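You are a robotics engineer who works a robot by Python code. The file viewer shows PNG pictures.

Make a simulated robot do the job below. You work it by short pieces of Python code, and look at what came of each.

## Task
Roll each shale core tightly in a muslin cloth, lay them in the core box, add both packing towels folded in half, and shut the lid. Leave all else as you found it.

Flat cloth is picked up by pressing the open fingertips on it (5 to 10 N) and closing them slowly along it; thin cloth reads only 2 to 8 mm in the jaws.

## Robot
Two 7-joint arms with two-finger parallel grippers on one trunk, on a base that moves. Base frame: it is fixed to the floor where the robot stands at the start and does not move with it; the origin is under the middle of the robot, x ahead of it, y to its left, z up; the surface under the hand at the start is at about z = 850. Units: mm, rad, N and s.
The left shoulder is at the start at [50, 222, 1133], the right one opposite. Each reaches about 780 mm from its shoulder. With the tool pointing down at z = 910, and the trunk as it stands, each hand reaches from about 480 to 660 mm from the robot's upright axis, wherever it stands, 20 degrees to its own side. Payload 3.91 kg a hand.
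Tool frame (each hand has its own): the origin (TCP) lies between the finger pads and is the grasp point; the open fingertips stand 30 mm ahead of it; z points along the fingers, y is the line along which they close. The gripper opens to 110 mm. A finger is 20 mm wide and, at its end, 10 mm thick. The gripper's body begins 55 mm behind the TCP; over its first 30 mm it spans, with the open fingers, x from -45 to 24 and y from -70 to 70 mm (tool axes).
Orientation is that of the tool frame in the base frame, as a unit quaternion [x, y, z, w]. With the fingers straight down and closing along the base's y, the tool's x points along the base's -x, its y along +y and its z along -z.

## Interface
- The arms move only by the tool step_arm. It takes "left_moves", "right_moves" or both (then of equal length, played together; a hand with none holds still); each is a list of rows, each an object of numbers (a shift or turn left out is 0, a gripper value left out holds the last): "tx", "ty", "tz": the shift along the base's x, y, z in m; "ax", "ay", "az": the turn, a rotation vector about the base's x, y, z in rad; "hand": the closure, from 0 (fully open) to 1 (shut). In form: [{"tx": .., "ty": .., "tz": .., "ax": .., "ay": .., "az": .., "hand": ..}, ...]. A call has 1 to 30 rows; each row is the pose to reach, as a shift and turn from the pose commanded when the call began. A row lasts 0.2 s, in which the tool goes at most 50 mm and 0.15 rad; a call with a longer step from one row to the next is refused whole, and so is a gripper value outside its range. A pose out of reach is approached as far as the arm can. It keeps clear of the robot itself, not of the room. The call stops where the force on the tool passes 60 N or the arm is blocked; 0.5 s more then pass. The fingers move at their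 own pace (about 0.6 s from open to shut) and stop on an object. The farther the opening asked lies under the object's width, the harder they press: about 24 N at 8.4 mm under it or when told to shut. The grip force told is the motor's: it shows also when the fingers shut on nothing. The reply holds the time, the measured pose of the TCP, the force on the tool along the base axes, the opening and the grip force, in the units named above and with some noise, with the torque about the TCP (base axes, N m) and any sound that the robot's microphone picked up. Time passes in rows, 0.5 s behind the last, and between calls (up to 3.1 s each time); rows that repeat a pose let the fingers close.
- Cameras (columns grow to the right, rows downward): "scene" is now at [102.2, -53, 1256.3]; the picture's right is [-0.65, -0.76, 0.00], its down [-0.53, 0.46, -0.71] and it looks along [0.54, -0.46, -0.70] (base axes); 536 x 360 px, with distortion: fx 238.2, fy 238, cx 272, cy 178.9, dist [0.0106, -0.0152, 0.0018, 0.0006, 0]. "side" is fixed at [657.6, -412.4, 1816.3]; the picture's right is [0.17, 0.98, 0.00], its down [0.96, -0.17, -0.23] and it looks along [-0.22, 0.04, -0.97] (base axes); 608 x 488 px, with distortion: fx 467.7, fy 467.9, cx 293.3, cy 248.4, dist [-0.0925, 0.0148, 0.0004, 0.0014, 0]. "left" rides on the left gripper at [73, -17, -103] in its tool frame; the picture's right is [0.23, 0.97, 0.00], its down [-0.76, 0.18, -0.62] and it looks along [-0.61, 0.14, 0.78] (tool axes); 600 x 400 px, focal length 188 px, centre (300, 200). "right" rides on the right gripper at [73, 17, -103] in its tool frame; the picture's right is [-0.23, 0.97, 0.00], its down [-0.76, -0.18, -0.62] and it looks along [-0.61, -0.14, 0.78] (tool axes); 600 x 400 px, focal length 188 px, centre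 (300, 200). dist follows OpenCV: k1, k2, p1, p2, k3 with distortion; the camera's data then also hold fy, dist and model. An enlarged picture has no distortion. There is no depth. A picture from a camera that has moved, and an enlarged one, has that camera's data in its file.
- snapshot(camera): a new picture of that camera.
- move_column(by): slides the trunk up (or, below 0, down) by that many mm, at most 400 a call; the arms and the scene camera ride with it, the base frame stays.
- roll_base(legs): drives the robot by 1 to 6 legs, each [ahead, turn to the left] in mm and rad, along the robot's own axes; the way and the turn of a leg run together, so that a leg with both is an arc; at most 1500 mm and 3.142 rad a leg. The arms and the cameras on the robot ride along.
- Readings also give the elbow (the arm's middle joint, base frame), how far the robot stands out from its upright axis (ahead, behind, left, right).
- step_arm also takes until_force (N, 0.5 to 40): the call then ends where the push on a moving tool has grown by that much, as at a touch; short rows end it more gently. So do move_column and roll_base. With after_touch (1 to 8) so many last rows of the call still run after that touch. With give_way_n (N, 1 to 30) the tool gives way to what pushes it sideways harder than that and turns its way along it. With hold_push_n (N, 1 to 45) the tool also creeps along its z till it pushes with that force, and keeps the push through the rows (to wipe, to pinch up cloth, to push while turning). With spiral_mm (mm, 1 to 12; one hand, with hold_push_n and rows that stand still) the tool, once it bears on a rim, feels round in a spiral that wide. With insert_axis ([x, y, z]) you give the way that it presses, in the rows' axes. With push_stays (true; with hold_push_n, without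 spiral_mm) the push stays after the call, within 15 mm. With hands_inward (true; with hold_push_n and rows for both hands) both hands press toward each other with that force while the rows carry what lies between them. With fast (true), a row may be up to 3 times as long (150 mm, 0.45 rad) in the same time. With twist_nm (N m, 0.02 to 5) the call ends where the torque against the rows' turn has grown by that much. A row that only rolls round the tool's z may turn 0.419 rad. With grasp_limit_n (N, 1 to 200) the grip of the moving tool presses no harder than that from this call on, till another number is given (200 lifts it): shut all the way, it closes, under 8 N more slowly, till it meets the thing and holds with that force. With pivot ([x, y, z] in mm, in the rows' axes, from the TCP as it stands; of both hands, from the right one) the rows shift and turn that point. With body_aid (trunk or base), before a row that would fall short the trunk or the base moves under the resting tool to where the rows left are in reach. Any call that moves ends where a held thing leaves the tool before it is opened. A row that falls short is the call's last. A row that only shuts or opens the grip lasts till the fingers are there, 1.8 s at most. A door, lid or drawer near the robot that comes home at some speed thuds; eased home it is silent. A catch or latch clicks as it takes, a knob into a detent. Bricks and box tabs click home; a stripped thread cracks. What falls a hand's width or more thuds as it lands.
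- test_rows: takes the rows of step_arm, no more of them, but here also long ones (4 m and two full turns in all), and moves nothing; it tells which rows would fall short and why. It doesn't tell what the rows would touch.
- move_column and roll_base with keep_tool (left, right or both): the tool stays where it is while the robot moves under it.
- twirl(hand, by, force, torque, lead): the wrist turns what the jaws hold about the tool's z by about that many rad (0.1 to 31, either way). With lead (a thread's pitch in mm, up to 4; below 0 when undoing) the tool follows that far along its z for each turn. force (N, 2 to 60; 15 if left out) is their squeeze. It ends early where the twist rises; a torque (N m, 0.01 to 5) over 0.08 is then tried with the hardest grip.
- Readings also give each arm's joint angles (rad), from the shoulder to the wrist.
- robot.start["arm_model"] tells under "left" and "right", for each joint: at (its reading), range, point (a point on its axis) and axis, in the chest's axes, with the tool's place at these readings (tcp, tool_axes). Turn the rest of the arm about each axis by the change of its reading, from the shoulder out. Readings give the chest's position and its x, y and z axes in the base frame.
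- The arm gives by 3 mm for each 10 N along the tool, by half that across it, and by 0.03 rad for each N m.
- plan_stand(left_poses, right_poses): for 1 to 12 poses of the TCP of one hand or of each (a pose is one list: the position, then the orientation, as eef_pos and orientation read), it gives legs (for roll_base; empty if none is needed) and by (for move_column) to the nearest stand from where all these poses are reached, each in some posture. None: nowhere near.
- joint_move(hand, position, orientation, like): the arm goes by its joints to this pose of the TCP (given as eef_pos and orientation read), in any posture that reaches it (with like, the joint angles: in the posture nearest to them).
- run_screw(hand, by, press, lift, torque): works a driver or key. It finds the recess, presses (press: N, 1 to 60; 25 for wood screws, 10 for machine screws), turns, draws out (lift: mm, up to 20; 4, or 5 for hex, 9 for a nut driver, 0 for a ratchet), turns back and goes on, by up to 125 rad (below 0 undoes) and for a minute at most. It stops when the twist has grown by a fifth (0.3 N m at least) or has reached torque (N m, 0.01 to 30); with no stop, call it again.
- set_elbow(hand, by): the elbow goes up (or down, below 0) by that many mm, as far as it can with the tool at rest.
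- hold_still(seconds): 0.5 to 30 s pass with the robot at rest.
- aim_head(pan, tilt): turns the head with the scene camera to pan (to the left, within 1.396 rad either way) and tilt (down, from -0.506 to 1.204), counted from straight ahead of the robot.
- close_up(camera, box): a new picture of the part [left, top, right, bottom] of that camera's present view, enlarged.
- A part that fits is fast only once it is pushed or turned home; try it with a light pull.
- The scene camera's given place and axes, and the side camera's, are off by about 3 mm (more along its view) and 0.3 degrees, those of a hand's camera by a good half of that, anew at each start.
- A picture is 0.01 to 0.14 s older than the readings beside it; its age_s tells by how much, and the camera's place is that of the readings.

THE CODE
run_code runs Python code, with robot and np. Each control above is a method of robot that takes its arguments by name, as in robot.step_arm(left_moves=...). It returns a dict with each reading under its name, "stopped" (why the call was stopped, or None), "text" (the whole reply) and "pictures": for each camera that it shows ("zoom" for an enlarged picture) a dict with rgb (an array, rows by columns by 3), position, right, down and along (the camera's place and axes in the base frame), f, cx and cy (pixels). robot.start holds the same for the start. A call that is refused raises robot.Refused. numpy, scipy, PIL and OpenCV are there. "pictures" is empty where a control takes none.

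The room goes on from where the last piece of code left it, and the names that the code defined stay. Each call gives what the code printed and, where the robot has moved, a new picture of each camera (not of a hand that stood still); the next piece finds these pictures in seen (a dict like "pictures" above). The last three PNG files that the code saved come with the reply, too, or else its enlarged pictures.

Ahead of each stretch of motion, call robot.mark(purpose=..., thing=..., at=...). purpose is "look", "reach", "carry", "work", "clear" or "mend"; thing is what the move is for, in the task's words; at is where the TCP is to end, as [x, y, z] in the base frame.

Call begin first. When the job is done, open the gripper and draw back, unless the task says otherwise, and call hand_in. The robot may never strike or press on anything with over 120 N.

Request:
begin()

```text
The code runs in /workdir/runs/start0.
time: 0.0
left_eef_pos: [398.3, -64.2, 1053.3]
left_orientation: [-0.002, 1.0, -0.001, 0.0]
left_ft_force: [0.0, 0.0, 0.0]
left_torque: [0.0, 0.0, 0.0]
left_gripper_width: 110.0
left_grasp_force: 0.0
left_joint angles: [1.812, 0.047, -1.492, 1.456, 1.801, -1.684, 1.435]
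left_elbow: [339.0, 216.0, 1206.0]
right_eef_pos: [277.1, -336.5, 1066.8]
right_orientation: [0.0, 1.0, 0.0, -0.001]
right_ft_force: [0.0, 0.0, 0.0]
right_torque: [0.0, 0.0, 0.0]
right_gripper_width: 110.0
right_grasp_force: 0.2
right_joint angles: [2.665, 1.511, -2.182, 2.272, -1.204, 1.895, -2.339]
right_elbow: [76.0, -518.0, 1158.0]
trunk travel left (down, up): [-375.0, 107.0]
robot x, y, heading: [4.7, -1.5, -0.002]
stands out: [440.0, 290.0, 290.0, 580.0]
chest position: [-0.0, -0.0, 1133.1]
chest axes: [[1.0, 0.0, 0.0], [0.0, 1.0, 0.0], [0.0, 0.0, 1.0]]
head pan, tilt: [-0.707, 0.777]
at 0 s; pictures: scene, right, left, side
```

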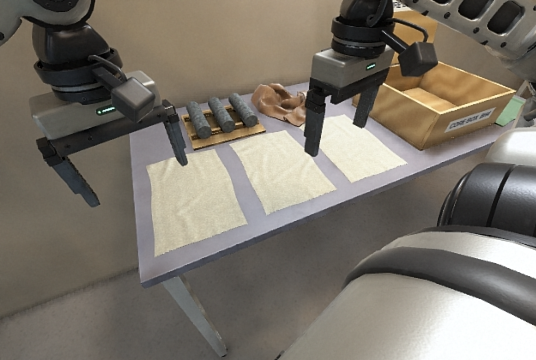

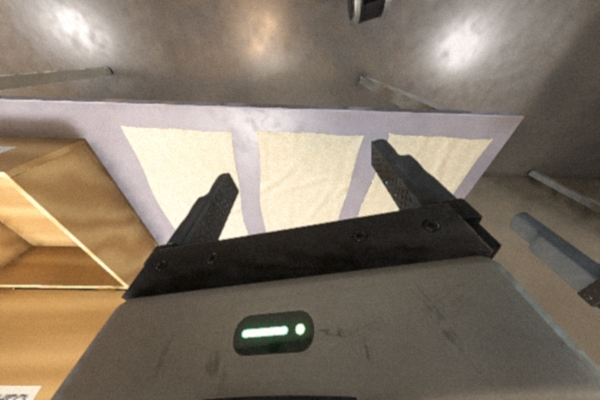

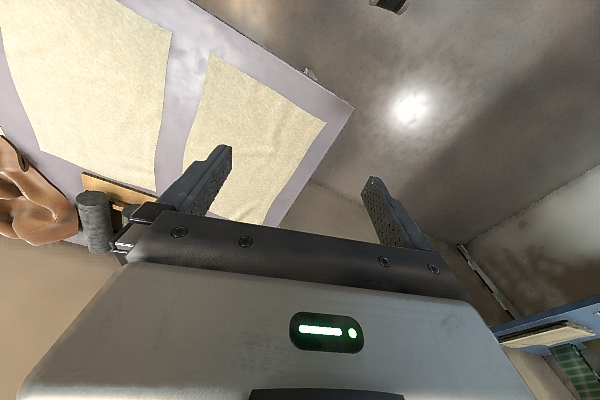

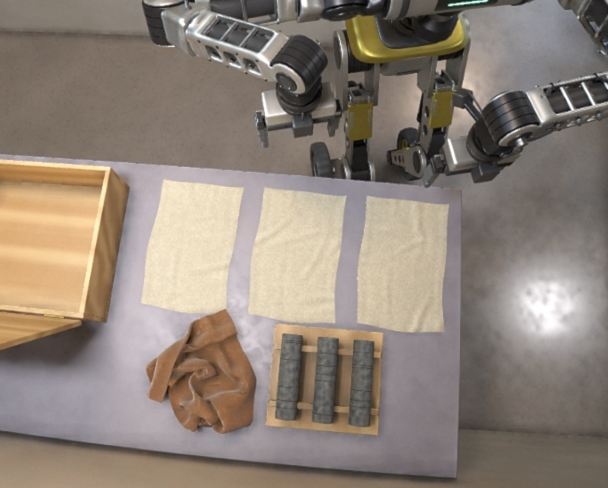

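```python
import json
print(robot.start.keys())
for k,v in robot.start.items():
    if k not in('pictures','text'): print(k, v)
for c,p in robot.start['pictures'].items():
    print(c,{k:(v if k!='rgb' else v.shape) for k,v in p.items()})
import os; print(os.listdir('.'))
print([m for m in dir(robot) if not m.startswith('_')])
```

```text
dict_keys(['stopped', 'text', 'time', 'left_eef_pos', 'left_orientation', 'left_ft_force', 'left_torque', 'left_gripper_width', 'left_grasp_force', 'left_joint angles', 'left_elbow', 'right_eef_pos', 'right_orientation', 'right_ft_force', 'right_torque', 'right_gripper_width', 'right_grasp_force', 'right_joint angles', 'right_elbow', 'trunk travel left (down, up)', 'robot x, y, heading', 'stands out', 'chest position', 'chest axes', 'head pan, tilt', 'pictures', 'arm_model'])
stopped None
time 0.0
left_eef_pos [398.3, -64.2, 1053.3]
left_orientation [-0.002, 1.0, -0.001, 0.0]
left_ft_force [0.0, 0.0, 0.0]
left_torque [0.0, 0.0, 0.0]
left_gripper_width 110.0
left_grasp_force 0.0
left_joint angles [1.812, 0.047, -1.492, 1.456, 1.801, -1.684, 1.435]
left_elbow [339.0, 216.0, 1206.0]
right_eef_pos [277.1, -336.5, 1066.8]
right_orientation [0.0, 1.0, 0.0, -0.001]
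right_ft_force [0.0, 0.0, 0.0]
right_torque [0.0, 0.0, 0.0]
right_gripper_width 110.0
right_grasp_force 0.2
right_joint angles [2.665, 1.511, -2.182, 2.272, -1.204, 1.895, -2.339]
right_elbow [76.0, -518.0, 1158.0]
trunk travel left (down, up) [-375.0, 107.0]
robot x, y, heading [4.7, -1.5, -0.002]
stands out [440.0, 290.0, 290.0, 580.0]
chest position [-0.0, -0.0, 1133.1]
chest axes [[1.0, 0.0, 0.0], [0.0, 1.0, 0.0], [0.0, 0.0, 1.0]]
head pan, tilt [-0.707, 0.777]
arm_model {'left': {'at': [1.812, 0.0466, -1.49208, 1.45491, 1.80118, -1.68424, 1.43553], 'range': [[-1.15192, 2.96706], [-0.40143, 2.56563], [-2.56563, 2.56563], [0.03491, 2.51327], [-2.86234, 2.86234], [-2.00713, 2.00713], [-3.00197, 3.00197]], 'point': [[50.0, 157.8, 0.0], [50.0, 222.2, 0.0], [136.6, 226.4, 21.3], [339.2, 216.2, 72.7], [371.2, 128.7, 87.8], [398.2, -63.9, 110.2], [398.2, -64.0, 55.2]], 'axis': [[0.0, -1.0, 0.0], [-0.2388, 0.0, 0.9711], [-0.97, -0.0466, -0.2385], [0.2416, -0.0785, -0.9672], [-0.1383, 0.9838, -0.1144], [-0.9903, -0.1392, 0.0], [-0.0001, 0.0012, 1.0]], 'slides': [False, False, False, False, False, False, False], 'tcp': [398.3, -64.2, -79.8], 'tool_axes': [[-1.0, -0.0044, -0.0001], [-0.0044, 1.0, -0.0012], [0.0001, -0.0012, -1.0]]}, 'right': {'at': [2.66459, 1.51093, -2.18201, 2.27312, -1.20393, 1.89613, -2.33839], 'range': [[-1.15192, 2.96706], [-0.40143, 2.56563], [-2.56563, 2.56563], [0.03491, 2.51327], [-2.86234, 2.86234], [-2.00713, 2.00713], [-3.00197, 3.00197]], 'point': [[50.0, -157.8, 0.0], [50.0, -222.2, 0.0], [52.5, -311.4, 4.7], [75.9, -518.3, 25.1], [148.4, -470.1, 61.2], [277.2, -336.5, 123.7], [277.2, -336.5, 68.7]], 'axis': [[0.0, -1.0, 0.0], [0.8884, 0.0, -0.4591], [0.0275, -0.9982, 0.0531], [-0.4645, 0.0343, 0.8849], [0.658, 0.6822, 0.3189], [-0.7199, 0.6941,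 0.0005], [-0.0009, -0.0002, -1.0]], 'slides': [False, False, False, False, False, False, False], 'tcp': [277.1, -336.5, -66.3], 'tool_axes': [[-1.0, -0.0004, 0.0009], [-0.0004, 1.0, -0.0002], [-0.0009, -0.0002, -1.0]]}}
scene {'position': array([ 102.2,  -53. , 1256.3]), 'right': array([-0.6494, -0.7604,  0.    ]), 'down': array([-0.5329,  0.4551, -0.7134]), 'along': array([ 0.5425, -0.4633, -0.7008]), 'f': 238.2, 'cx': 272.0, 'cy': 178.9, 'fy': 238.0, 'dist': array([ 0.0106, -0.0152,  0.0018,  0.0006,  0.    ]), 'model': 'radial', 'age_s': 0.029, 'rgb': (360, 536, 3)}
right {'position': array([ 204.2, -317.6, 1170.6]), 'right': array([2.254e-01, 9.742e-01, 1.000e-04]), 'down': array([ 0.7631, -0.1767,  0.6216]), 'along': array([ 0.6056, -0.1401, -0.7834]), 'f': 187.6, 'cx': 300.0, 'cy': 200.0, 'age_s': 0.021, 'rgb': (400, 600, 3)}
left {'position': array([ 325.6,  -81.1, 1155.5]), 'right': array([-2.328e-01,  9.725e-01, -5.000e-04]), 'down': array([0.7612, 0.1826, 0.6223]), 'along': array([ 0.6053,  0.1445, -0.7828]), 'f': 187.6, 'cx': 300.0, 'cy': 200.0, 'age_s': 0.044, 'rgb': (400, 600, 3)}
side {'position': array([ 657.6, -412.4, 1816.3]), 'right': array([0.1747, 0.9846, 0.    ]), 'down': array([ 0.959 , -0.1701, -0.2266]), 'along': array([-0.2231,  0.0396, -0.974 ]), 'f': 467.7, 'cx': 293.3, 'cy': 248.4, 'fy': 467.9, 'dist': array([-0.0925,  0.0148,  0.0004,  0.0014,  0.    ]), 'model': 'radial', 'age_s': 0.107, 'rgb': (488, 608, 3)}
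['now.json', '.link', '.new', '.mark', '.shown', 'printed.txt', 'pics']
['Refused', 'start']
at 0 s; pictures: none, as the robot has not moved
```

```python
from PIL import Image
def save(p,name):
    Image.fromarray(np.asarray(p['rgb']).astype('uint8')).save(name)
z1=robot.close_up(camera='side',box=[130,290,400,460])['pictures']['zoom']; save(z1,'z1.png')
z2=robot.close_up(camera='side',box=[0,130,220,400])['pictures']['zoom']; save(z2,'z2.png')
z3=robot.close_up(camera='scene',box=[340,0,536,170])['pictures']['zoom']; save(z3,'z3.png')
print({k:(v if k!='rgb' else v.shape) for k,v in z1.items()})
```

```text
{'position': array([ 657.6, -412.4, 1816.3]), 'right': array([0.1747, 0.9846, 0.    ]), 'down': array([ 0.959 , -0.1701, -0.2266]), 'along': array([-0.2231,  0.0396, -0.974 ]), 'f': 1023.8, 'cx': 369.3, 'cy': -41.3, 'age_s': 0.107, 'rgb': (486, 608, 3)}
at 0 s; pictures: z1.png, z2.png, z3.png
```

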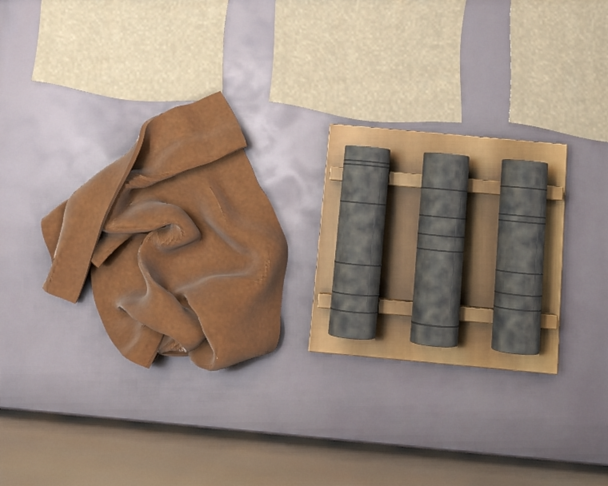

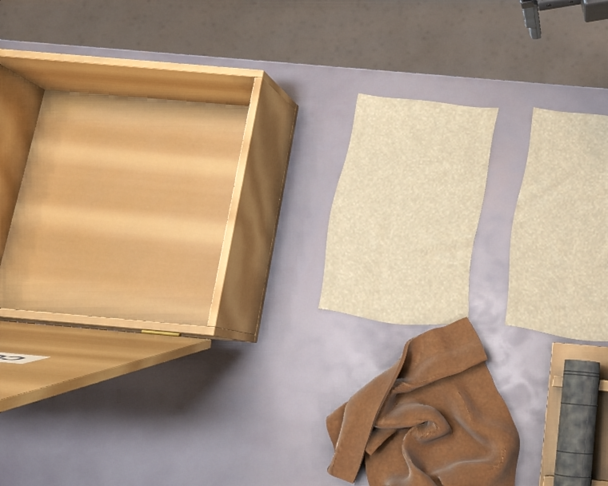

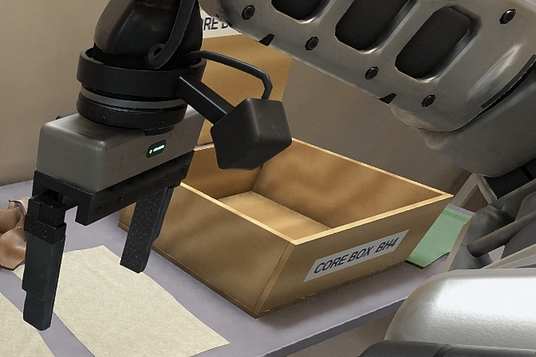

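```python
import cv2
from scipy.spatial.transform import Rotation as Rot
np.set_printoptions(precision=1,suppress=True,linewidth=150)
def ray(p,u,v):
    f=p['f']; fy=p.get('fy',f)
    if 'dist' in p and p['dist'] is not None:
        K=np.array([[f,0,p['cx']],[0,fy,p['cy']],[0,0,1.]])
        x,y=cv2.undistortPoints(np.array([[[u,v]]],float),K,np.array(p['dist'],float))[0,0]
    else:
        x,y=(u-p['cx'])/f,(v-p['cy'])/fy
    d=x*np.array(p['right'])+y*np.array(p['down'])+np.array(p['along'])
    return np.array(p['position'],float),d/np.linalg.norm(d)
def onz(p,u,v,z):
    o,d=ray(p,u,v); return o+d*(z-o[2])/d[2]
def proj(p,X):
    X=np.atleast_2d(np.array(X,float))-np.array(p['position'])
    c=np.stack([X@np.array(p['right']),X@np.array(p['down']),X@np.array(p['along'])],1)
    f=p['f']; fy=p.get('fy',f)
    K=np.array([[f,0,p['cx']],[0,fy,p['cy']],[0,0,1.]])
    D=np.array(p['dist'],float) if 'dist' in p and p['dist'] is not None else np.zeros(5)
    return cv2.projectPoints(c,np.zeros(3),np.zeros(3),K,D)[0][:,0]
def tri(*obs):
    A=np.zeros((3,3));b=np.zeros(3);L=[]
    for p,u,v in obs:
        o,d=ray(p,u,v);M=np.eye(3)-np.outer(d,d);A+=M;b+=M@o;L.append((o,M))
    X=np.linalg.solve(A,b)
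    return X,[round(float(np.linalg.norm(M@(X-o))),1) for o,M in L]
def zoom(cam,box,name=None,scale=1):
    p=robot.close_up(camera=cam,box=[int(b) for b in box])['pictures']['zoom']
    if name:
        im=Image.fromarray(np.asarray(p['rgb']).astype('uint8'))
        if scale!=1: im=im.resize((int(im.width*scale),int(im.height*scale)),Image.LANCZOS)
        im.save(name)
    return p
P0=robot.start['pictures']
sd=P0['side'];sc=P0['scene']
print('table corner',tri((sd,462,190),(sc,141,282)))
print('cloth A near-left',tri((sd,448,205),(sc,155,256)))
print('cloth A near-right',tri((sd,367,196),(sc,247,223)))
print('cloth A far-left',tri((sd,444,332),(sc,147,166)))
print('cloth B near-left',tri((sd,346,196),(sc,266,214)))
print('cloth B near-right',tri((sd,264,187),(sc,336,189)))
print('cloth C near-left',tri((sd,244,188),(sc,351,182)))
print('cloth C near-right',tri((sd,163,180),(sc,407,163)))
z4=zoom('scene',[170,70,330,170],'z4.png',2)
z5=zoom('scene',[440,40,536,150],'z5.png',2)
z6=zoom('right',[0,80,240,400],'z6.png',1.5)
```

```text
table corner (array([371.2,  11.1, 854.1]), [4.3, 4.3])
cloth A near-left (array([400.2, -26.8, 855.1]), [2.1, 2.1])
cloth A near-right (array([ 349.6, -196.2,  854.9]), [1.2, 1.2])
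cloth A far-left (array([ 663. , -103.7,  851.8]), [4.5, 4.5])
cloth B near-left (array([ 342. , -240.6,  854.5]), [0.5, 0.5])
cloth B near-right (array([ 291.7, -411.2,  853.9]), [1.6, 1.6])
cloth C near-left (array([ 284.5, -455.8,  852.9]), [0.2, 0.2])
cloth C near-right (array([ 233.2, -630.2,  849.3]), [1.2, 1.2])
at 0 s; pictures: z4.png, z5.png, z6.png
```

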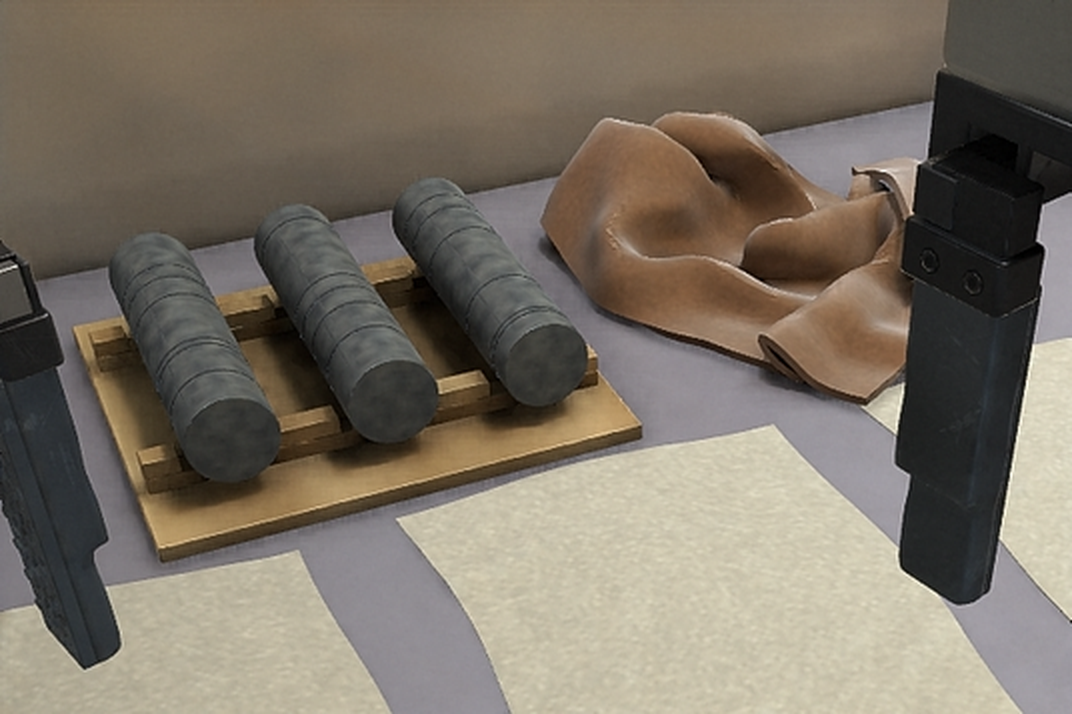

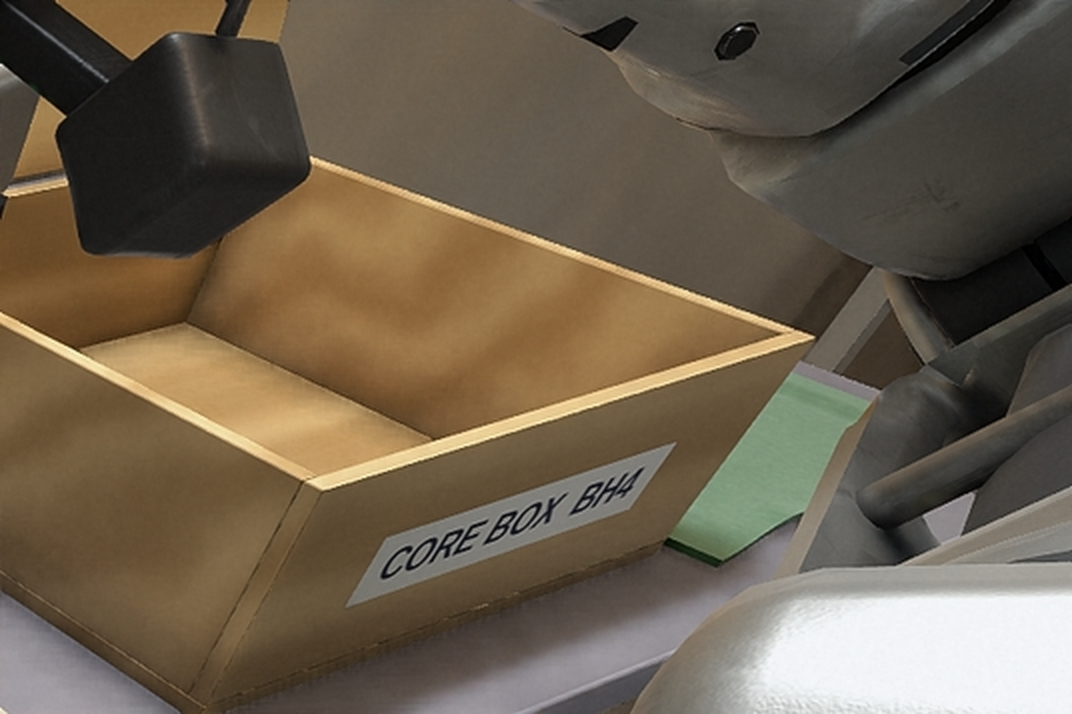

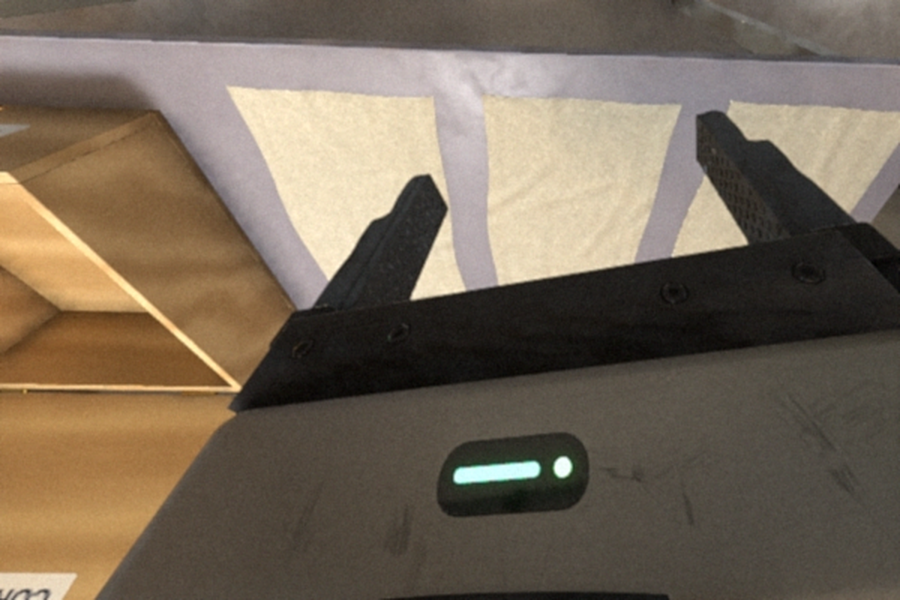

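```python
ZT=850.
e1=onz(sd,462,189.5,ZT); e2=onz(sd,130,164,ZT); e3=onz(sd,456,477,ZT)
print(e1,e2,e3, np.degrees(np.arctan2(*(e1-e2)[[0,1]])), np.degrees(np.arctan2(*(e3-e1)[[1,0]])))
rp=P0['right']
for uv in [(523,116),(0,99),(200,104)]: print(onz(rp,*uv,ZT))
for uv in [(141,283),(330,208),(490,146)]: print(onz(sc,*uv,ZT))
zs=zoom('side',[0,120,480,488],'zs.png',1.6)
```

```text
[369.6  17.8 850. ] [ 180.  -701.2  850. ] [ 944.7 -139.8  850. ] 14.776539568282615 -15.324713992235868
[364.8  13.7 850. ]
[ 156.7 -777.1  850. ]
[ 231.8 -483.2  850. ]
[370.1   8.2 850. ]
[ 267.  -358.7  850. ]
[ 117.2 -880.3  850. ]
at 0 s; pictures: zs.png
```

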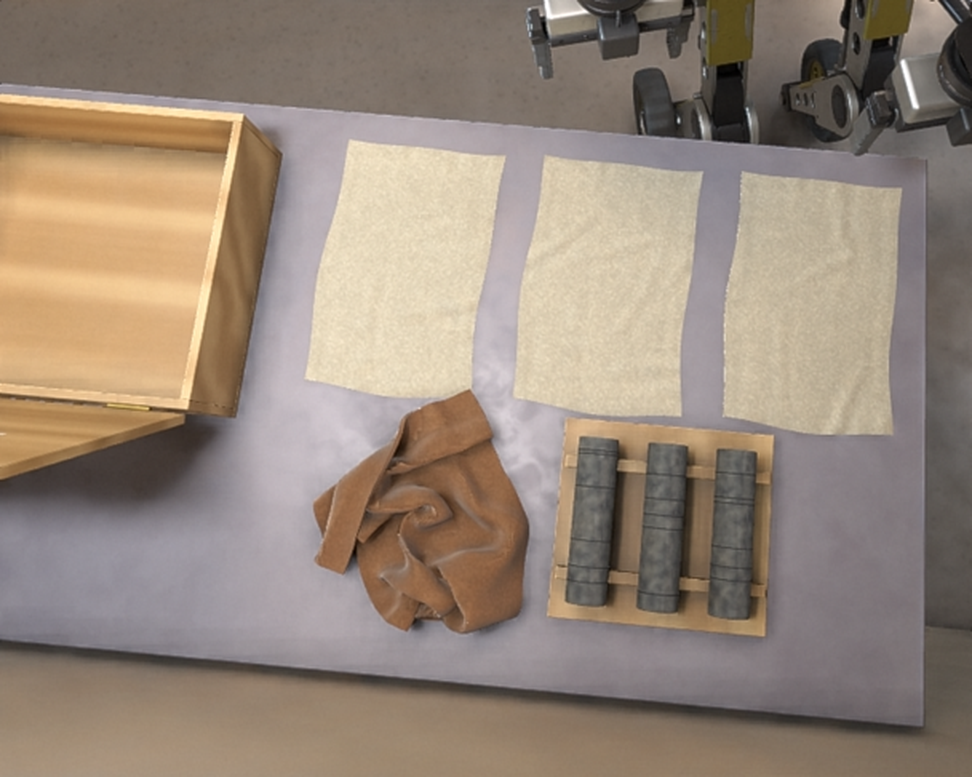

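```python
from PIL import ImageDraw
TH=np.radians(-15.1); O=np.array([368.,14.,0.])
U=np.array([np.cos(TH),np.sin(TH),0]);V=np.array([-np.sin(TH),np.cos(TH),0]);Z=np.array([0,0,1.])
RT=np.stack([U,V,Z],1)
def B(t): return O+RT@np.array(t,float)
def T(b): return RT.T@(np.array(b,float)-O)
def plan(p,ur,vr,z=850.,s=1.0,name='plan.png',grid=50):
    # picture: up = +u , left = +v
    us=np.arange(ur[1],ur[0],-1/s); vs=np.arange(vr[1],vr[0],-1/s)
    UU,VV=np.meshgrid(us,vs,indexing='ij')
    X=O+UU.reshape(-1,1)*U+VV.reshape(-1,1)*V+np.array([0,0,z])
    Xc=X-np.array(p['position'])
    c=np.stack([Xc@np.array(p['right']),Xc@np.array(p['down']),Xc@np.array(p['along'])],1)
    x=c[:,0]/c[:,2];y=c[:,1]/c[:,2]
    if 'dist' in p and p['dist'] is not None:
        k1,k2,p1,p2,k3=p['dist'];r2=x*x+y*y;g=1+k1*r2+k2*r2*r2+k3*r2**3
        bad=r2>3
        x,y=x*g+2*p1*x*y+p2*(r2+2*x*x),y*g+p1*(r2+2*y*y)+2*p2*x*y
        x[bad]=-99
    mx=(x*p['f']+p['cx']);my=(y*p.get('fy',p['f'])+p['cy']);mx[c[:,2]<=0]=-99
    im=cv2.remap(np.asarray(p['rgb']).astype('uint8'),mx.reshape(UU.shape).astype('f4'),my.reshape(UU.shape).astype('f4'),cv2.INTER_CUBIC)
    im=Image.fromarray(im);d=ImageDraw.Draw(im,'RGBA')
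    if grid:
        for u in range(int(np.ceil(ur[0]/grid))*grid,int(ur[1])+1,grid):
            yy=(ur[1]-u)*s;d.line([(0,yy),(im.width,yy)],fill=(0,0,255,50));d.text((2,yy),str(u),fill=(255,0,0,255))
        for v in range(int(np.ceil(vr[0]/grid))*grid,int(vr[1])+1,grid):
            xx=(vr[1]-v)*s;d.line([(xx,0),(xx,im.height)],fill=(0,0,255,50));d.text((xx+2,2),str(v),fill=(255,0,0,255))
    if name: im.save(name)
    return im
plan(zs,(-50,650),(-1100,50),s=1.1,name='p1.png');
plan(sc,(-100,650),(-1700,50),s=.75,name='p2.png',grid=100);
print('robot',T([4.7,-1.5,0]))
# cores
z4s=z4
def t4(a,b): return (z4,a/2,b/2)
for n,(a,b) in {'coreL near top':((525,161),(232,399)),'coreM near top':((447,154),(393,361)),'coreR near top':((368,147),(545,325))}.items():
    X,e=tri((z1,*a),t4(*b)); print(n,T(X),e)
for n,(a,b) in {'rack nl':((567,145),(160,548)),'rack nr':((331,125),(641,425)),'rack fl':((557,374),(72,326))}.items():
    X,e=tri((z1,*a),t4(*b)); print(n,T(X),e)
for n,(a,b) in {'box top near-left':((262,71),(296,243)),'box bot near-left':((297,105),(255,318))}.items():
    X,e=tri((z2,*a),(z3,*b)); print(n,T(X),e)
```

```text
robot [-346.7 -109.6    0. ]
coreL near top [ 347.7 -206.5  905.7] [3.1, 3.1]
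coreM near top [ 347.5 -274.6  905.7] [3.0, 3.0]
coreR near top [ 347.6 -343.5  905.6] [2.6, 2.6]
rack nl [ 327.8 -162.1  858.6] [3.3, 3.3]
rack nr [ 328.3 -379.5  856.6] [2.3, 2.3]
rack fl [ 526.5 -162.   858. ] [3.3, 3.3]
box top near-left [  60.8 -731.6  963.8] [0.6, 0.6]
box bot near-left [  59.5 -730.7  850.7] [1.5, 1.5]
at 0 s; pictures: p1.png, p2.png
```

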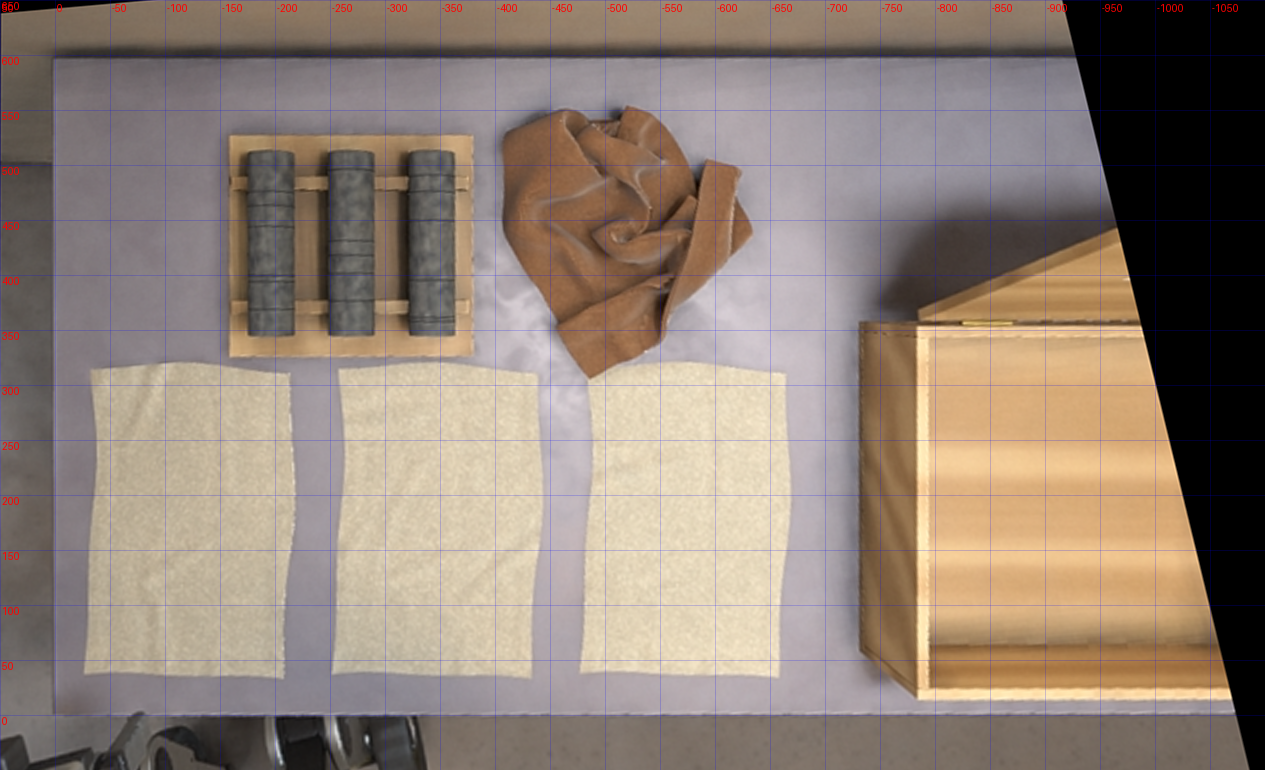

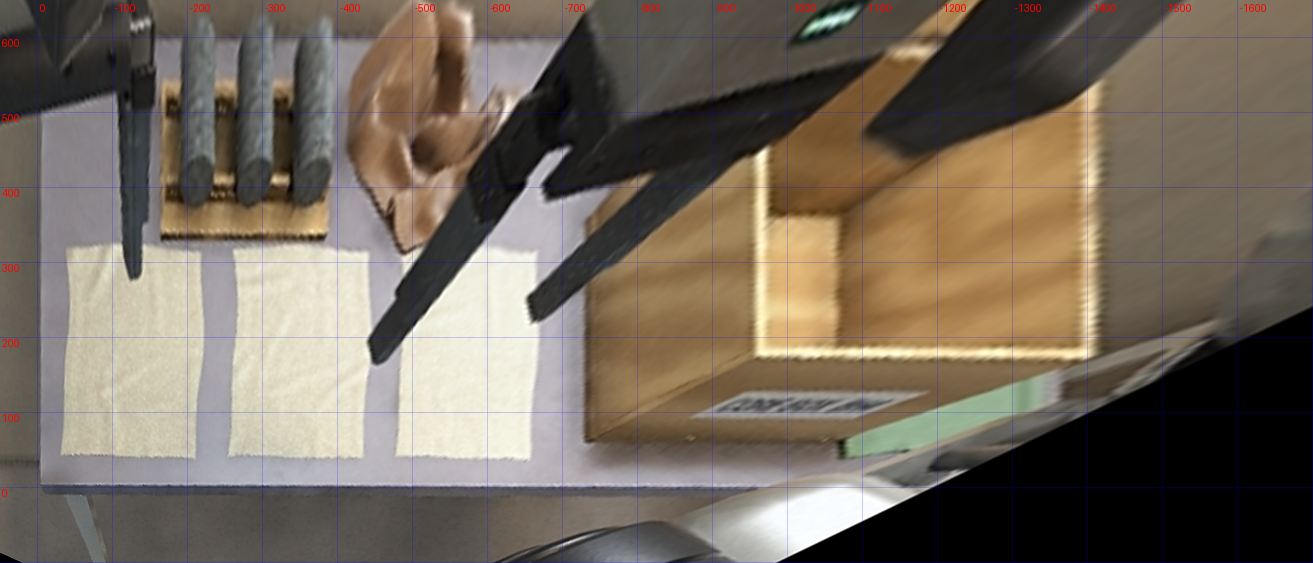

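```python
zr=zoom('side',[270,0,530,210],'zr.png',1.6)
zt=zoom('side',[135,300,275,440],'zt.png',1.7)
zc=zoom('side',[260,318,390,440],'zc.png',1.7)
print(os.cpu_count())
```

```text
2
at 0 s; pictures: zr.png, zt.png, zc.png
```

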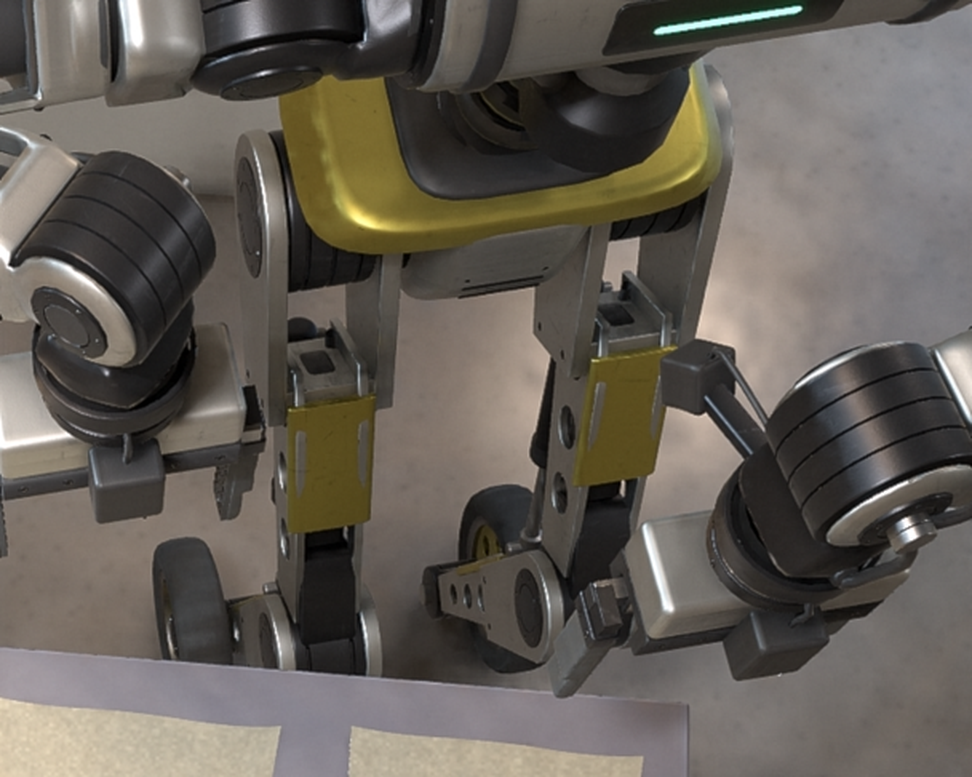

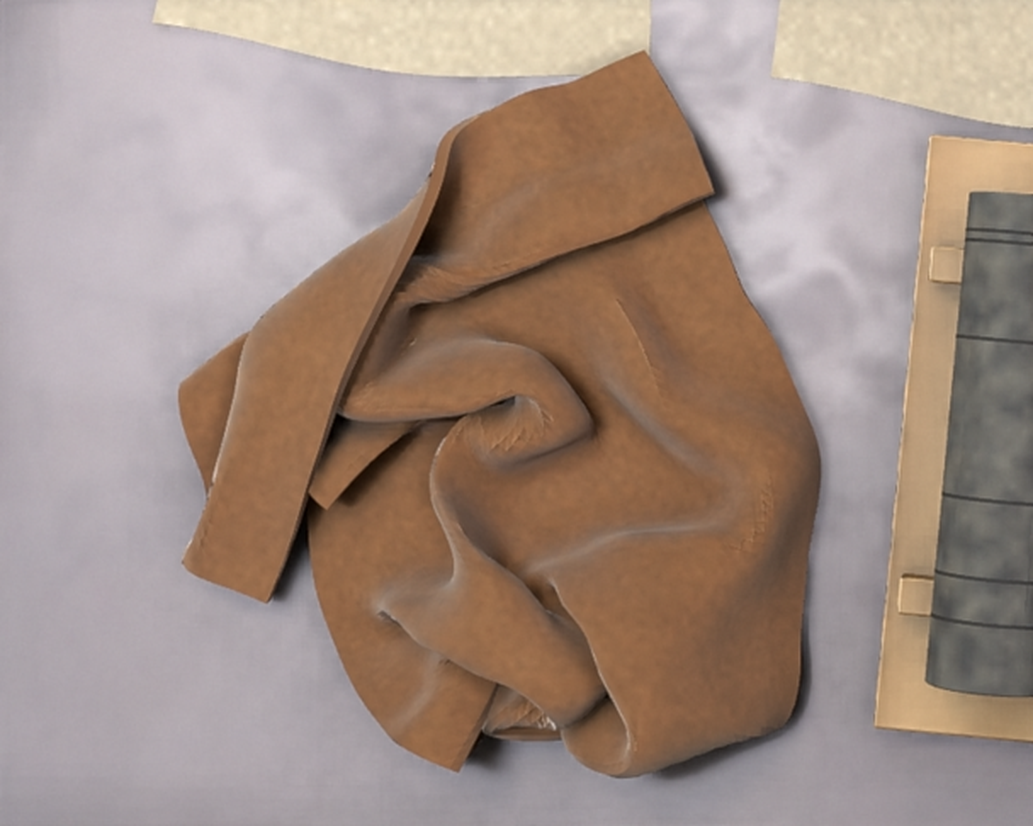

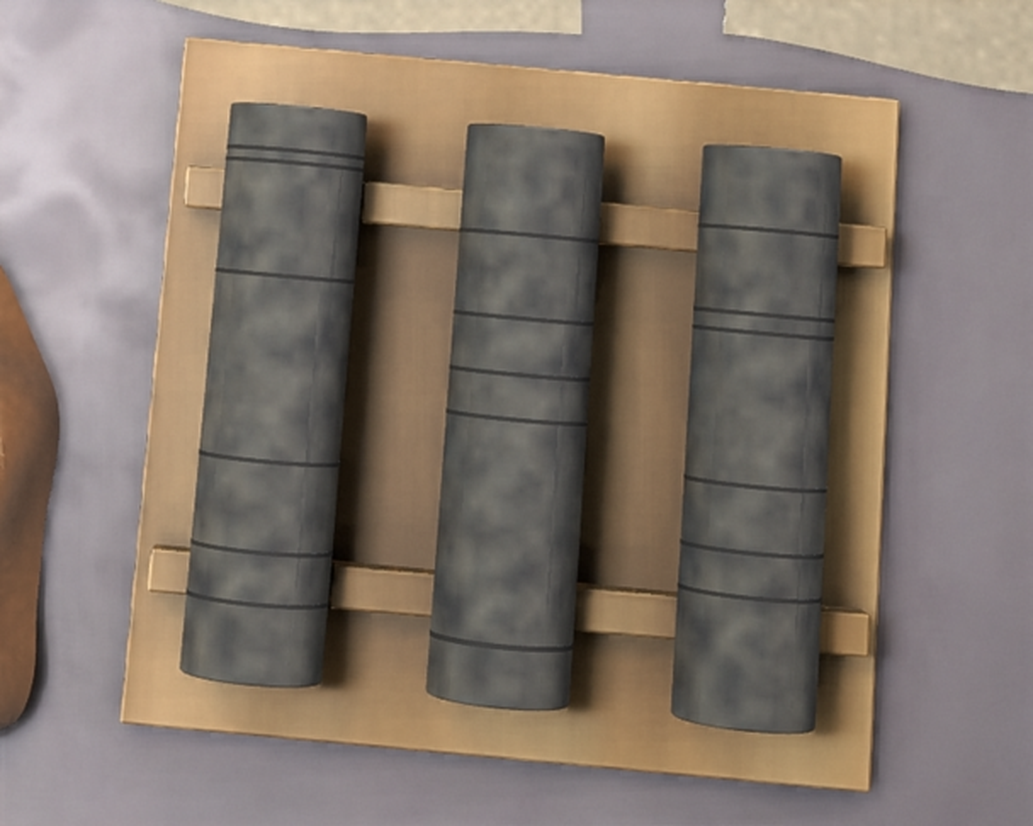

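```python
for z in (750,800,850,900,950): print(z,onz(sd,400,62,z),onz(sd,362,56,z),onz(sd,455,50,z))
print('wheel',onz(sd,320,145,80),onz(sd,320,175,80),onz(sd,412,135,80),onz(sd,412,180,80))
for z in (300,450,600): print('knee',z,onz(sd,358,141,z),onz(sd,358,106,z))
AM=robot.start['arm_model']
def rv(a,t):
    a=np.asarray(a,float);a=a/np.linalg.norm(a);K=np.array([[0,-a[2],a[1]],[a[2],0,-a[0]],[-a[1],a[0],0]])
    return np.eye(3)+np.sin(t)*K+(1-np.cos(t))*K@K
def fk(h,q):
    m=AM[h];R=np.eye(3);t=np.zeros(3);pts=[];axs=[]
    for i in range(7):
        p=np.array(m['point'][i]);a=np.array(m['axis'][i])
        pts.append(R@p+t);axs.append(R@a)
        Ri=rv(a,q[i]-m['at'][i]);t=R@(p-Ri@p)+t;R=R@Ri
    return R@np.array(m['tcp'])+t,R@np.array(m['tool_axes']).T,np.array(pts),np.array(axs)
def ik(h,p,R,q0,it=80,null=True):
    q=np.array(q0,float);lim=np.array(AM[h]['range']);mid=lim.mean(1);hw=(lim[:,1]-lim[:,0])/2
    for k in range(it):
        x,Rx,pts,axs=fk(h,q)
        e=np.r_[(p-x)/300,Rot.from_matrix(R@Rx.T).as_rotvec()]
        J=np.r_[np.cross(axs,x-pts).T/300,axs.T]
        Ji=J.T@np.linalg.inv(J@J.T+1e-3*np.eye(6))
        dq=Ji@e
        if null and k<it-15:
            s=(q-mid)/hw; dq+=(np.eye(7)-Ji@J)@(-0.3*s**5)
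        n=np.abs(dq).max()
        if n>.3:dq*=.3/n
        q=np.clip(q+dq,lim[:,0]+.01,lim[:,1]-.01)
    x,Rx,pts,axs=fk(h,q)
    return q,np.linalg.norm(p-x),np.linalg.norm(Rot.from_matrix(R@Rx.T).as_rotvec()),np.min(np.minimum(q-lim[:,0],lim[:,1]-q)),pts[3]
for h in('left','right'):
    print(h,fk(h,np.zeros(7))[0],fk(h,np.zeros(7))[1].round(2).tolist(),fk(h,np.zeros(7))[3].round(2).tolist())
RD=np.diag([-1.,1,-1])
def Rt(yaw=0,pitch=0,roll=0):
    # in table axes: pitch>0 fingers point away (+u); roll>0 fingers point left (+v); yaw about tool's own vertical first
    return rv([0,1,0],-np.radians(pitch))@rv([1,0,0],np.radians(roll))@rv([0,0,1],np.radians(yaw))@RD
print(Rt(0,30)[:,2],Rt(0,0,30)[:,2])
np.set_printoptions(precision=2)
for cz in (1133,1233):
  for x in (250,300,400,500,600,650):
    s=''
    for y in (300,150,0,-100,-200):
        q,ep,er,mg,el=ik('left',np.array([x,y,885.-cz]),Rt(),AM['left']['at'])
        s+=f' | y{y}: e{ep:.0f} {er:.2f} m{mg:.2f} ez{el[2]:.0f}'
    print(cz,x,s)
```

```text
750 [-34.1  -4.4 750. ] [-68.3 -99.8 750. ] [-48.  151.9 750. ]
800 [ -1.7 -23.6 800. ] [ -34.3 -114.4  800. ] [-15.  125.5 800. ]
850 [ 30.7 -42.7 850. ] [  -0.3 -129.1  850. ] [ 18.1  99.  850. ]
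900 [ 63.2 -61.8 900. ] [  33.8 -143.7  900. ] [ 51.2  72.6 900. ]
950 [ 95.6 -81.  950. ] [  67.8 -158.4  950. ] [ 84.3  46.1 950. ]
wheel [-143.3 -160.9   80. ] [ -15.8 -185.4   80. ] [-123.8  218.5   80. ] [ 67.4 171.4  80. ]
knee 300 [-34.  -57.2 300. ] [-170.1  -27.8  300. ]
knee 450 [ 34.4 -92.3 450. ] [-88.2 -65.9 450. ]
knee 600 [ 102.8 -127.5  600. ] [  -6.3 -103.9  600. ]
left [  50.   222.1 -775.6] [[-1.0, 0.0, -0.0], [0.0, 1.0, -0.0], [0.0, -0.0, -1.0]] [[0.0, -1.0, 0.0], [1.0, 0.0, -0.0], [0.0, -0.0, 1.0], [-0.0, -1.0, -0.0], [0.0, -0.0, 1.0], [-0.0, -1.0, -0.0], [0.0, 0.0, 1.0]]
right [  49.8 -222.2 -775.5] [[-1.0, -0.0, -0.0], [-0.0, 1.0, -0.0], [0.0, -0.0, -1.0]] [[0.0, -1.0, 0.0], [-1.0, 0.0, -0.0], [-0.0, -0.0, -1.0], [0.0, -1.0, 0.0], [-0.0, -0.0, -1.0], [0.0, -1.0, 0.0], [-0.0, -0.0, -1.0]]
[ 0.5  0.  -0.9] [ 0.   0.5 -0.9]
1133 250  | y300: e0 0.00 m0.01 ez-6 | y150: e2 0.01 m0.01 ez-31 | y0: e0 0.00 m0.33 ez-9 | y-100: e0 0.00 m0.29 ez-16 | y-200: e15 0.03 m0.01 ez-42
1133 300  | y300: e0 0.00 m0.18 ez-23 | y150: e0 0.00 m0.18 ez-27 | y0: e0 0.00 m0.47 ez-11 | y-100: e0 0.00 m0.33 ez-18 | y-200: e5 0.01 m0.01 ez-38
1133 400  | y300: e0 0.00 m0.53 ez-29 | y150: e0 0.00 m0.55 ez-24 | y0: e0 0.00 m0.57 ez-19 | y-100: e0 0.00 m0.33 ez-27 | y-200: e36 0.06 m0.01 ez-42
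1133 500  | y300: e0 0.00 m0.53 ez-30 | y150: e0 0.00 m0.54 ez-27 | y0: e0 0.00 m0.53 ez-31 | y-100: e0 0.00 m0.17 ez-39 | y-200: e211 0.33 m0.01 ez-31
1133 600  | y300: e0 0.00 m0.50 ez-38 | y150: e0 0.00 m0.49 ez-39 | y0: e11 0.01 m0.19 ez-39 | y-100: e81 0.10 m0.14 ez-34 | y-200: e179 0.25 m0.13 ez-33
1133 650  | y300: e22 0.01 m0.31 ez-35 | y150: e19 0.01 m0.01 ez-27 | y0: e55 0.02 m0.22 ez-32 | y-100: e105 0.09 m0.15 ez-31 | y-200: e192 0.23 m0.14 ez-32
1233 250  | y300: e0 0.00 m0.18 ez-46 | y150: e0 0.00 m0.17 ez-122 | y0: e0 0.00 m0.46 ez-127 | y-100: e0 0.00 m0.33 ez-131 | y-200: e6 0.01 m0.01 ez-144
1233 300  | y300: e0 0.00 m0.33 ez-63 | y150: e0 0.00 m0.33 ez-110 | y0: e0 0.00 m0.55 ez-115 | y-100: e0 0.00 m0.35 ez-121 | y-200: e7 0.01 m0.01 ez-131
1233 400  | y300: e0 0.00 m0.69 ez-80 | y150: e0 0.00 m0.62 ez-98 | y0: e0 0.00 m0.60 ez-105 | y-100: e0 0.00 m0.31 ez-111 | y-200: e72 0.12 m0.01 ez-113
1233 500  | y300: e0 0.00 m0.66 ez-89 | y150: e0 0.00 m0.63 ez-97 | y0: e0 0.00 m0.48 ez-103 | y-100: e0 0.00 m0.07 ez-98 | y-200: e126 0.19 m0.01 ez-93
1233 600  | y300: e0 0.00 m0.46 ez-93 | y150: e0 0.00 m0.48 ez-95 | y0: e27 0.03 m0.23 ez-88 | y-100: e95 0.10 m0.14 ez-84 | y-200: e194 0.24 m0.14 ez-84
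1233 650  | y300: e41 0.01 m0.31 ez-81 | y150: e38 0.01 m0.01 ez-77 | y0: e74 0.02 m0.24 ez-81 | y-100: e122 0.07 m0.15 ez-80 | y-200: e208 0.21 m0.14 ez-80
at 0 s; pictures: none, as the robot has not moved
```

```python
def reach(h,t,R,stand,cz=1133.,seeds=6):
    # t,R in table axes; stand=(u,v,heading deg)
    Rz=rv([0,0,1],np.radians(stand[2])); p=Rz.T@(np.array(t,float)-np.array([stand[0],stand[1],cz])); Rl=Rz.T@R
    best=None;rng=np.random.default_rng(0)
    base={'left':[1.3,.7,-1.2,1.4,1.6,-1.6,0.],'right':[1.3,.7,-1.2,1.4,-1.6,1.6,0.]}[h]
    for s in range(seeds):
        q0=np.array(base)+(rng.normal(0,.3,7) if s else 0); q0[6]=[0,-1.8,1.8][s%3]
        r=ik(h,p,Rl,q0)
        sc_=r[1]+300*r[2]-r[3]*5
        if best is None or sc_<best[0]: best=(sc_,r)
    return best[1]
def show(n,h,t,R,stand,cz):
    q,ep,er,mg,el=reach(h,t,R,stand,cz,3); print(f'{n:14s}{h:6s} e{ep:4.0f} {er:.2f} m{mg:.2f} q',q,'elbow',el.round(0))
for cz in (1133.,1200.):
    print('cz',cz)
    S=(-240,-346,0)
    show('coreL','left',(427,-203,890),Rt(0,30),S,cz)
    show('coreM','left',(427,-272,890),Rt(0,30),S,cz)
    show('placeB','left',(150,-346,876),Rt(-90,0,-30),S,cz)
    for h,sg in(('left',1),('right',-1)):
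        show('pinchB',h,(55,-346+60*sg,880),Rt(-90*sg),S,cz)
        show('flapB-30',h,(190,-346+60*sg,920),Rt(-90*sg,-30),S,cz)
        show('flapB-50',h,(190,-346+60*sg,920),Rt(-90*sg,-50),S,cz)
        show('endB',h,(330,-346+60*sg,920),Rt(-90*sg,0),S,cz)
    S=(-240,-346,20)
    for h,sg in(('left',1),('right',-1)):
        show('pinchA',h,(55,-121+60*sg,880),Rt(-90*sg),S,cz)
        show('flapA-40',h,(190,-121+60*sg,920),Rt(-90*sg,-40),S,cz)
        show('endA',h,(330,-121+60*sg,920),Rt(-90*sg,0),S,cz)
```

```text
cz 1133.0
coreL         left   e   0 0.00 m0.73 q [ 1.3   0.32 -1.31  0.99  0.93 -1.16  0.71] elbow [329. 299. -72.]
coreM         left   e   0 0.00 m0.54 q [ 1.32  0.14 -1.34  0.87  0.9  -1.17  0.78] elbow [339. 245. -69.]
placeB        left   e   0 0.00 m0.62 q [ 1.13  0.56 -1.36  1.89  1.37 -1.15 -0.32] elbow [ 288.  365. -108.]
pinchB        left   e   0 0.00 m0.31 q [ 1.52  0.49 -1.76  2.2   1.41 -1.42  0.16] elbow [322. 344. -17.]
flapB-30      left   e   0 0.00 m0.26 q [ 1.54  0.26 -1.69  1.21  2.01 -1.75 -0.61] elbow [342. 280. -11.]
flapB-50      left   e   4 0.02 m0.01 q [ 1.49  0.08 -1.79  0.77  2.25 -2.   -0.8 ] elbow [347. 225. -30.]
endB          left   e   0 0.00 m0.46 q [ 1.52  0.14 -1.56  0.9   1.53 -1.54 -0.81] elbow [347. 243. -15.]
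pinchB        right  e   0 0.00 m0.04 q [ 1.67  0.45 -1.91  2.2  -1.67  1.28 -2.96] elbow [ 326. -334.   22.]
flapB-30      right  e   0 0.00 m0.40 q [ 1.71  0.22 -1.98  1.21 -0.89  1.6   2.44] elbow [ 343. -269.   32.]
flapB-50      right  e   0 0.00 m0.05 q [ 1.56  0.05 -2.    0.77 -0.71  1.96  2.27] elbow [ 348. -219.  -11.]
endB          right  e   0 0.00 m0.53 q [ 1.59  0.13 -1.72  0.9  -1.46  1.47  2.33] elbow [ 348. -242.    3.]
pinchA        left   e   0 0.00 m0.45 q [ 1.44  0.84 -1.65  2.06  1.42 -1.46 -0.69] elbow [262. 430. -28.]
flapA-40      left   e  27 0.15 m0.01 q [ 1.47 -0.18 -1.72  0.14  1.66 -2.   -1.61] elbow [337. 150. -33.]
endA          left   e  15 0.01 m0.01 q [ 1.52 -0.23 -1.35  0.04  1.33 -1.53 -1.65] elbow [335. 136.  -9.]
pinchA        right  e   0 0.00 m0.33 q [ 1.6   0.08 -1.8   1.77 -1.59  1.34 -2.67] elbow [ 348. -227.    3.]
flapA-40      right  e   0 0.00 m0.29 q [ 1.57 -0.01 -1.91  0.72 -0.72  1.71  2.59] elbow [ 347. -201.   -8.]
endA          right  e   0 0.00 m0.36 q [ 1.55 -0.04 -1.66  0.58 -1.51  1.51  2.54] elbow [ 347. -191.   -7.]
cz 1200.0
coreL         left   e   0 0.00 m0.67 q [ 1.17  0.27 -1.27  0.87  0.84 -1.04  0.67] elbow [ 322.  282. -108.]
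coreM         left   e   0 0.00 m0.48 q [ 1.2   0.08 -1.3   0.73  0.8  -1.04  0.74] elbow [ 330.  226. -103.]
placeB        left   e   0 0.00 m0.72 q [ 0.95  0.53 -1.35  1.79  1.24 -1.09 -0.42] elbow [ 269.  357. -151.]
pinchB        left   e   0 0.00 m0.39 q [ 1.27  0.49 -1.76  2.12  1.17 -1.44  0.11] elbow [309. 345. -84.]
flapB-30      left   e   0 0.00 m0.32 q [ 1.39  0.24 -1.68  1.14  1.88 -1.69 -0.67] elbow [339. 272. -55.]
flapB-50      left   e   2 0.01 m0.01 q [ 1.32 -0.   -1.71  0.59  2.04 -2.   -0.92] elbow [337. 202. -77.]
endB          left   e   0 0.00 m0.51 q [ 1.37  0.11 -1.5   0.83  1.39 -1.47 -0.85] elbow [342. 235. -58.]
pinchB        right  e   0 0.00 m0.08 q [ 1.6   0.38 -2.09  2.12 -1.83  1.13 -2.92] elbow [ 333. -316.   -2.]
flapB-30      right  e   0 0.00 m0.44 q [ 1.52  0.21 -1.92  1.14 -1.05  1.57  2.42] elbow [ 345. -265.  -21.]
flapB-50      right  e   0 0.00 m0.05 q [ 1.38 -0.02 -1.92  0.59 -0.9   1.95  2.18] elbow [ 341. -198.  -63.]
endB          right  e   0 0.00 m0.51 q [ 1.44  0.11 -1.66  0.83 -1.6   1.41  2.3 ] elbow [ 345. -234.  -42.]
pinchA        left   e   0 0.00 m0.53 q [ 1.21  0.81 -1.6   1.98  1.23 -1.41 -0.72] elbow [255. 424. -78.]
flapA-40      left   e   4 0.05 m0.01 q [ 1.35 -0.22 -1.62  0.04  1.51 -2.   -1.65] elbow [329. 138. -64.]
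endA          left   e  21 0.01 m0.01 q [ 1.41 -0.23 -1.32  0.04  1.26 -1.42 -1.65] elbow [333. 136. -42.]
pinchA        right  e   0 0.00 m0.33 q [ 1.46  0.06 -1.89  1.7  -1.73  1.26 -2.68] elbow [ 346. -220.  -39.]
flapA-40      right  e   0 0.00 m0.30 q [ 1.38 -0.07 -1.79  0.56 -0.92  1.71  2.52] elbow [ 340. -183.  -59.]
endA          right  e   0 0.00 m0.31 q [ 1.41 -0.09 -1.6   0.47 -1.63  1.42  2.48] elbow [ 341. -175.  -47.]
at 0 s; pictures: none, as the robot has not moved
```

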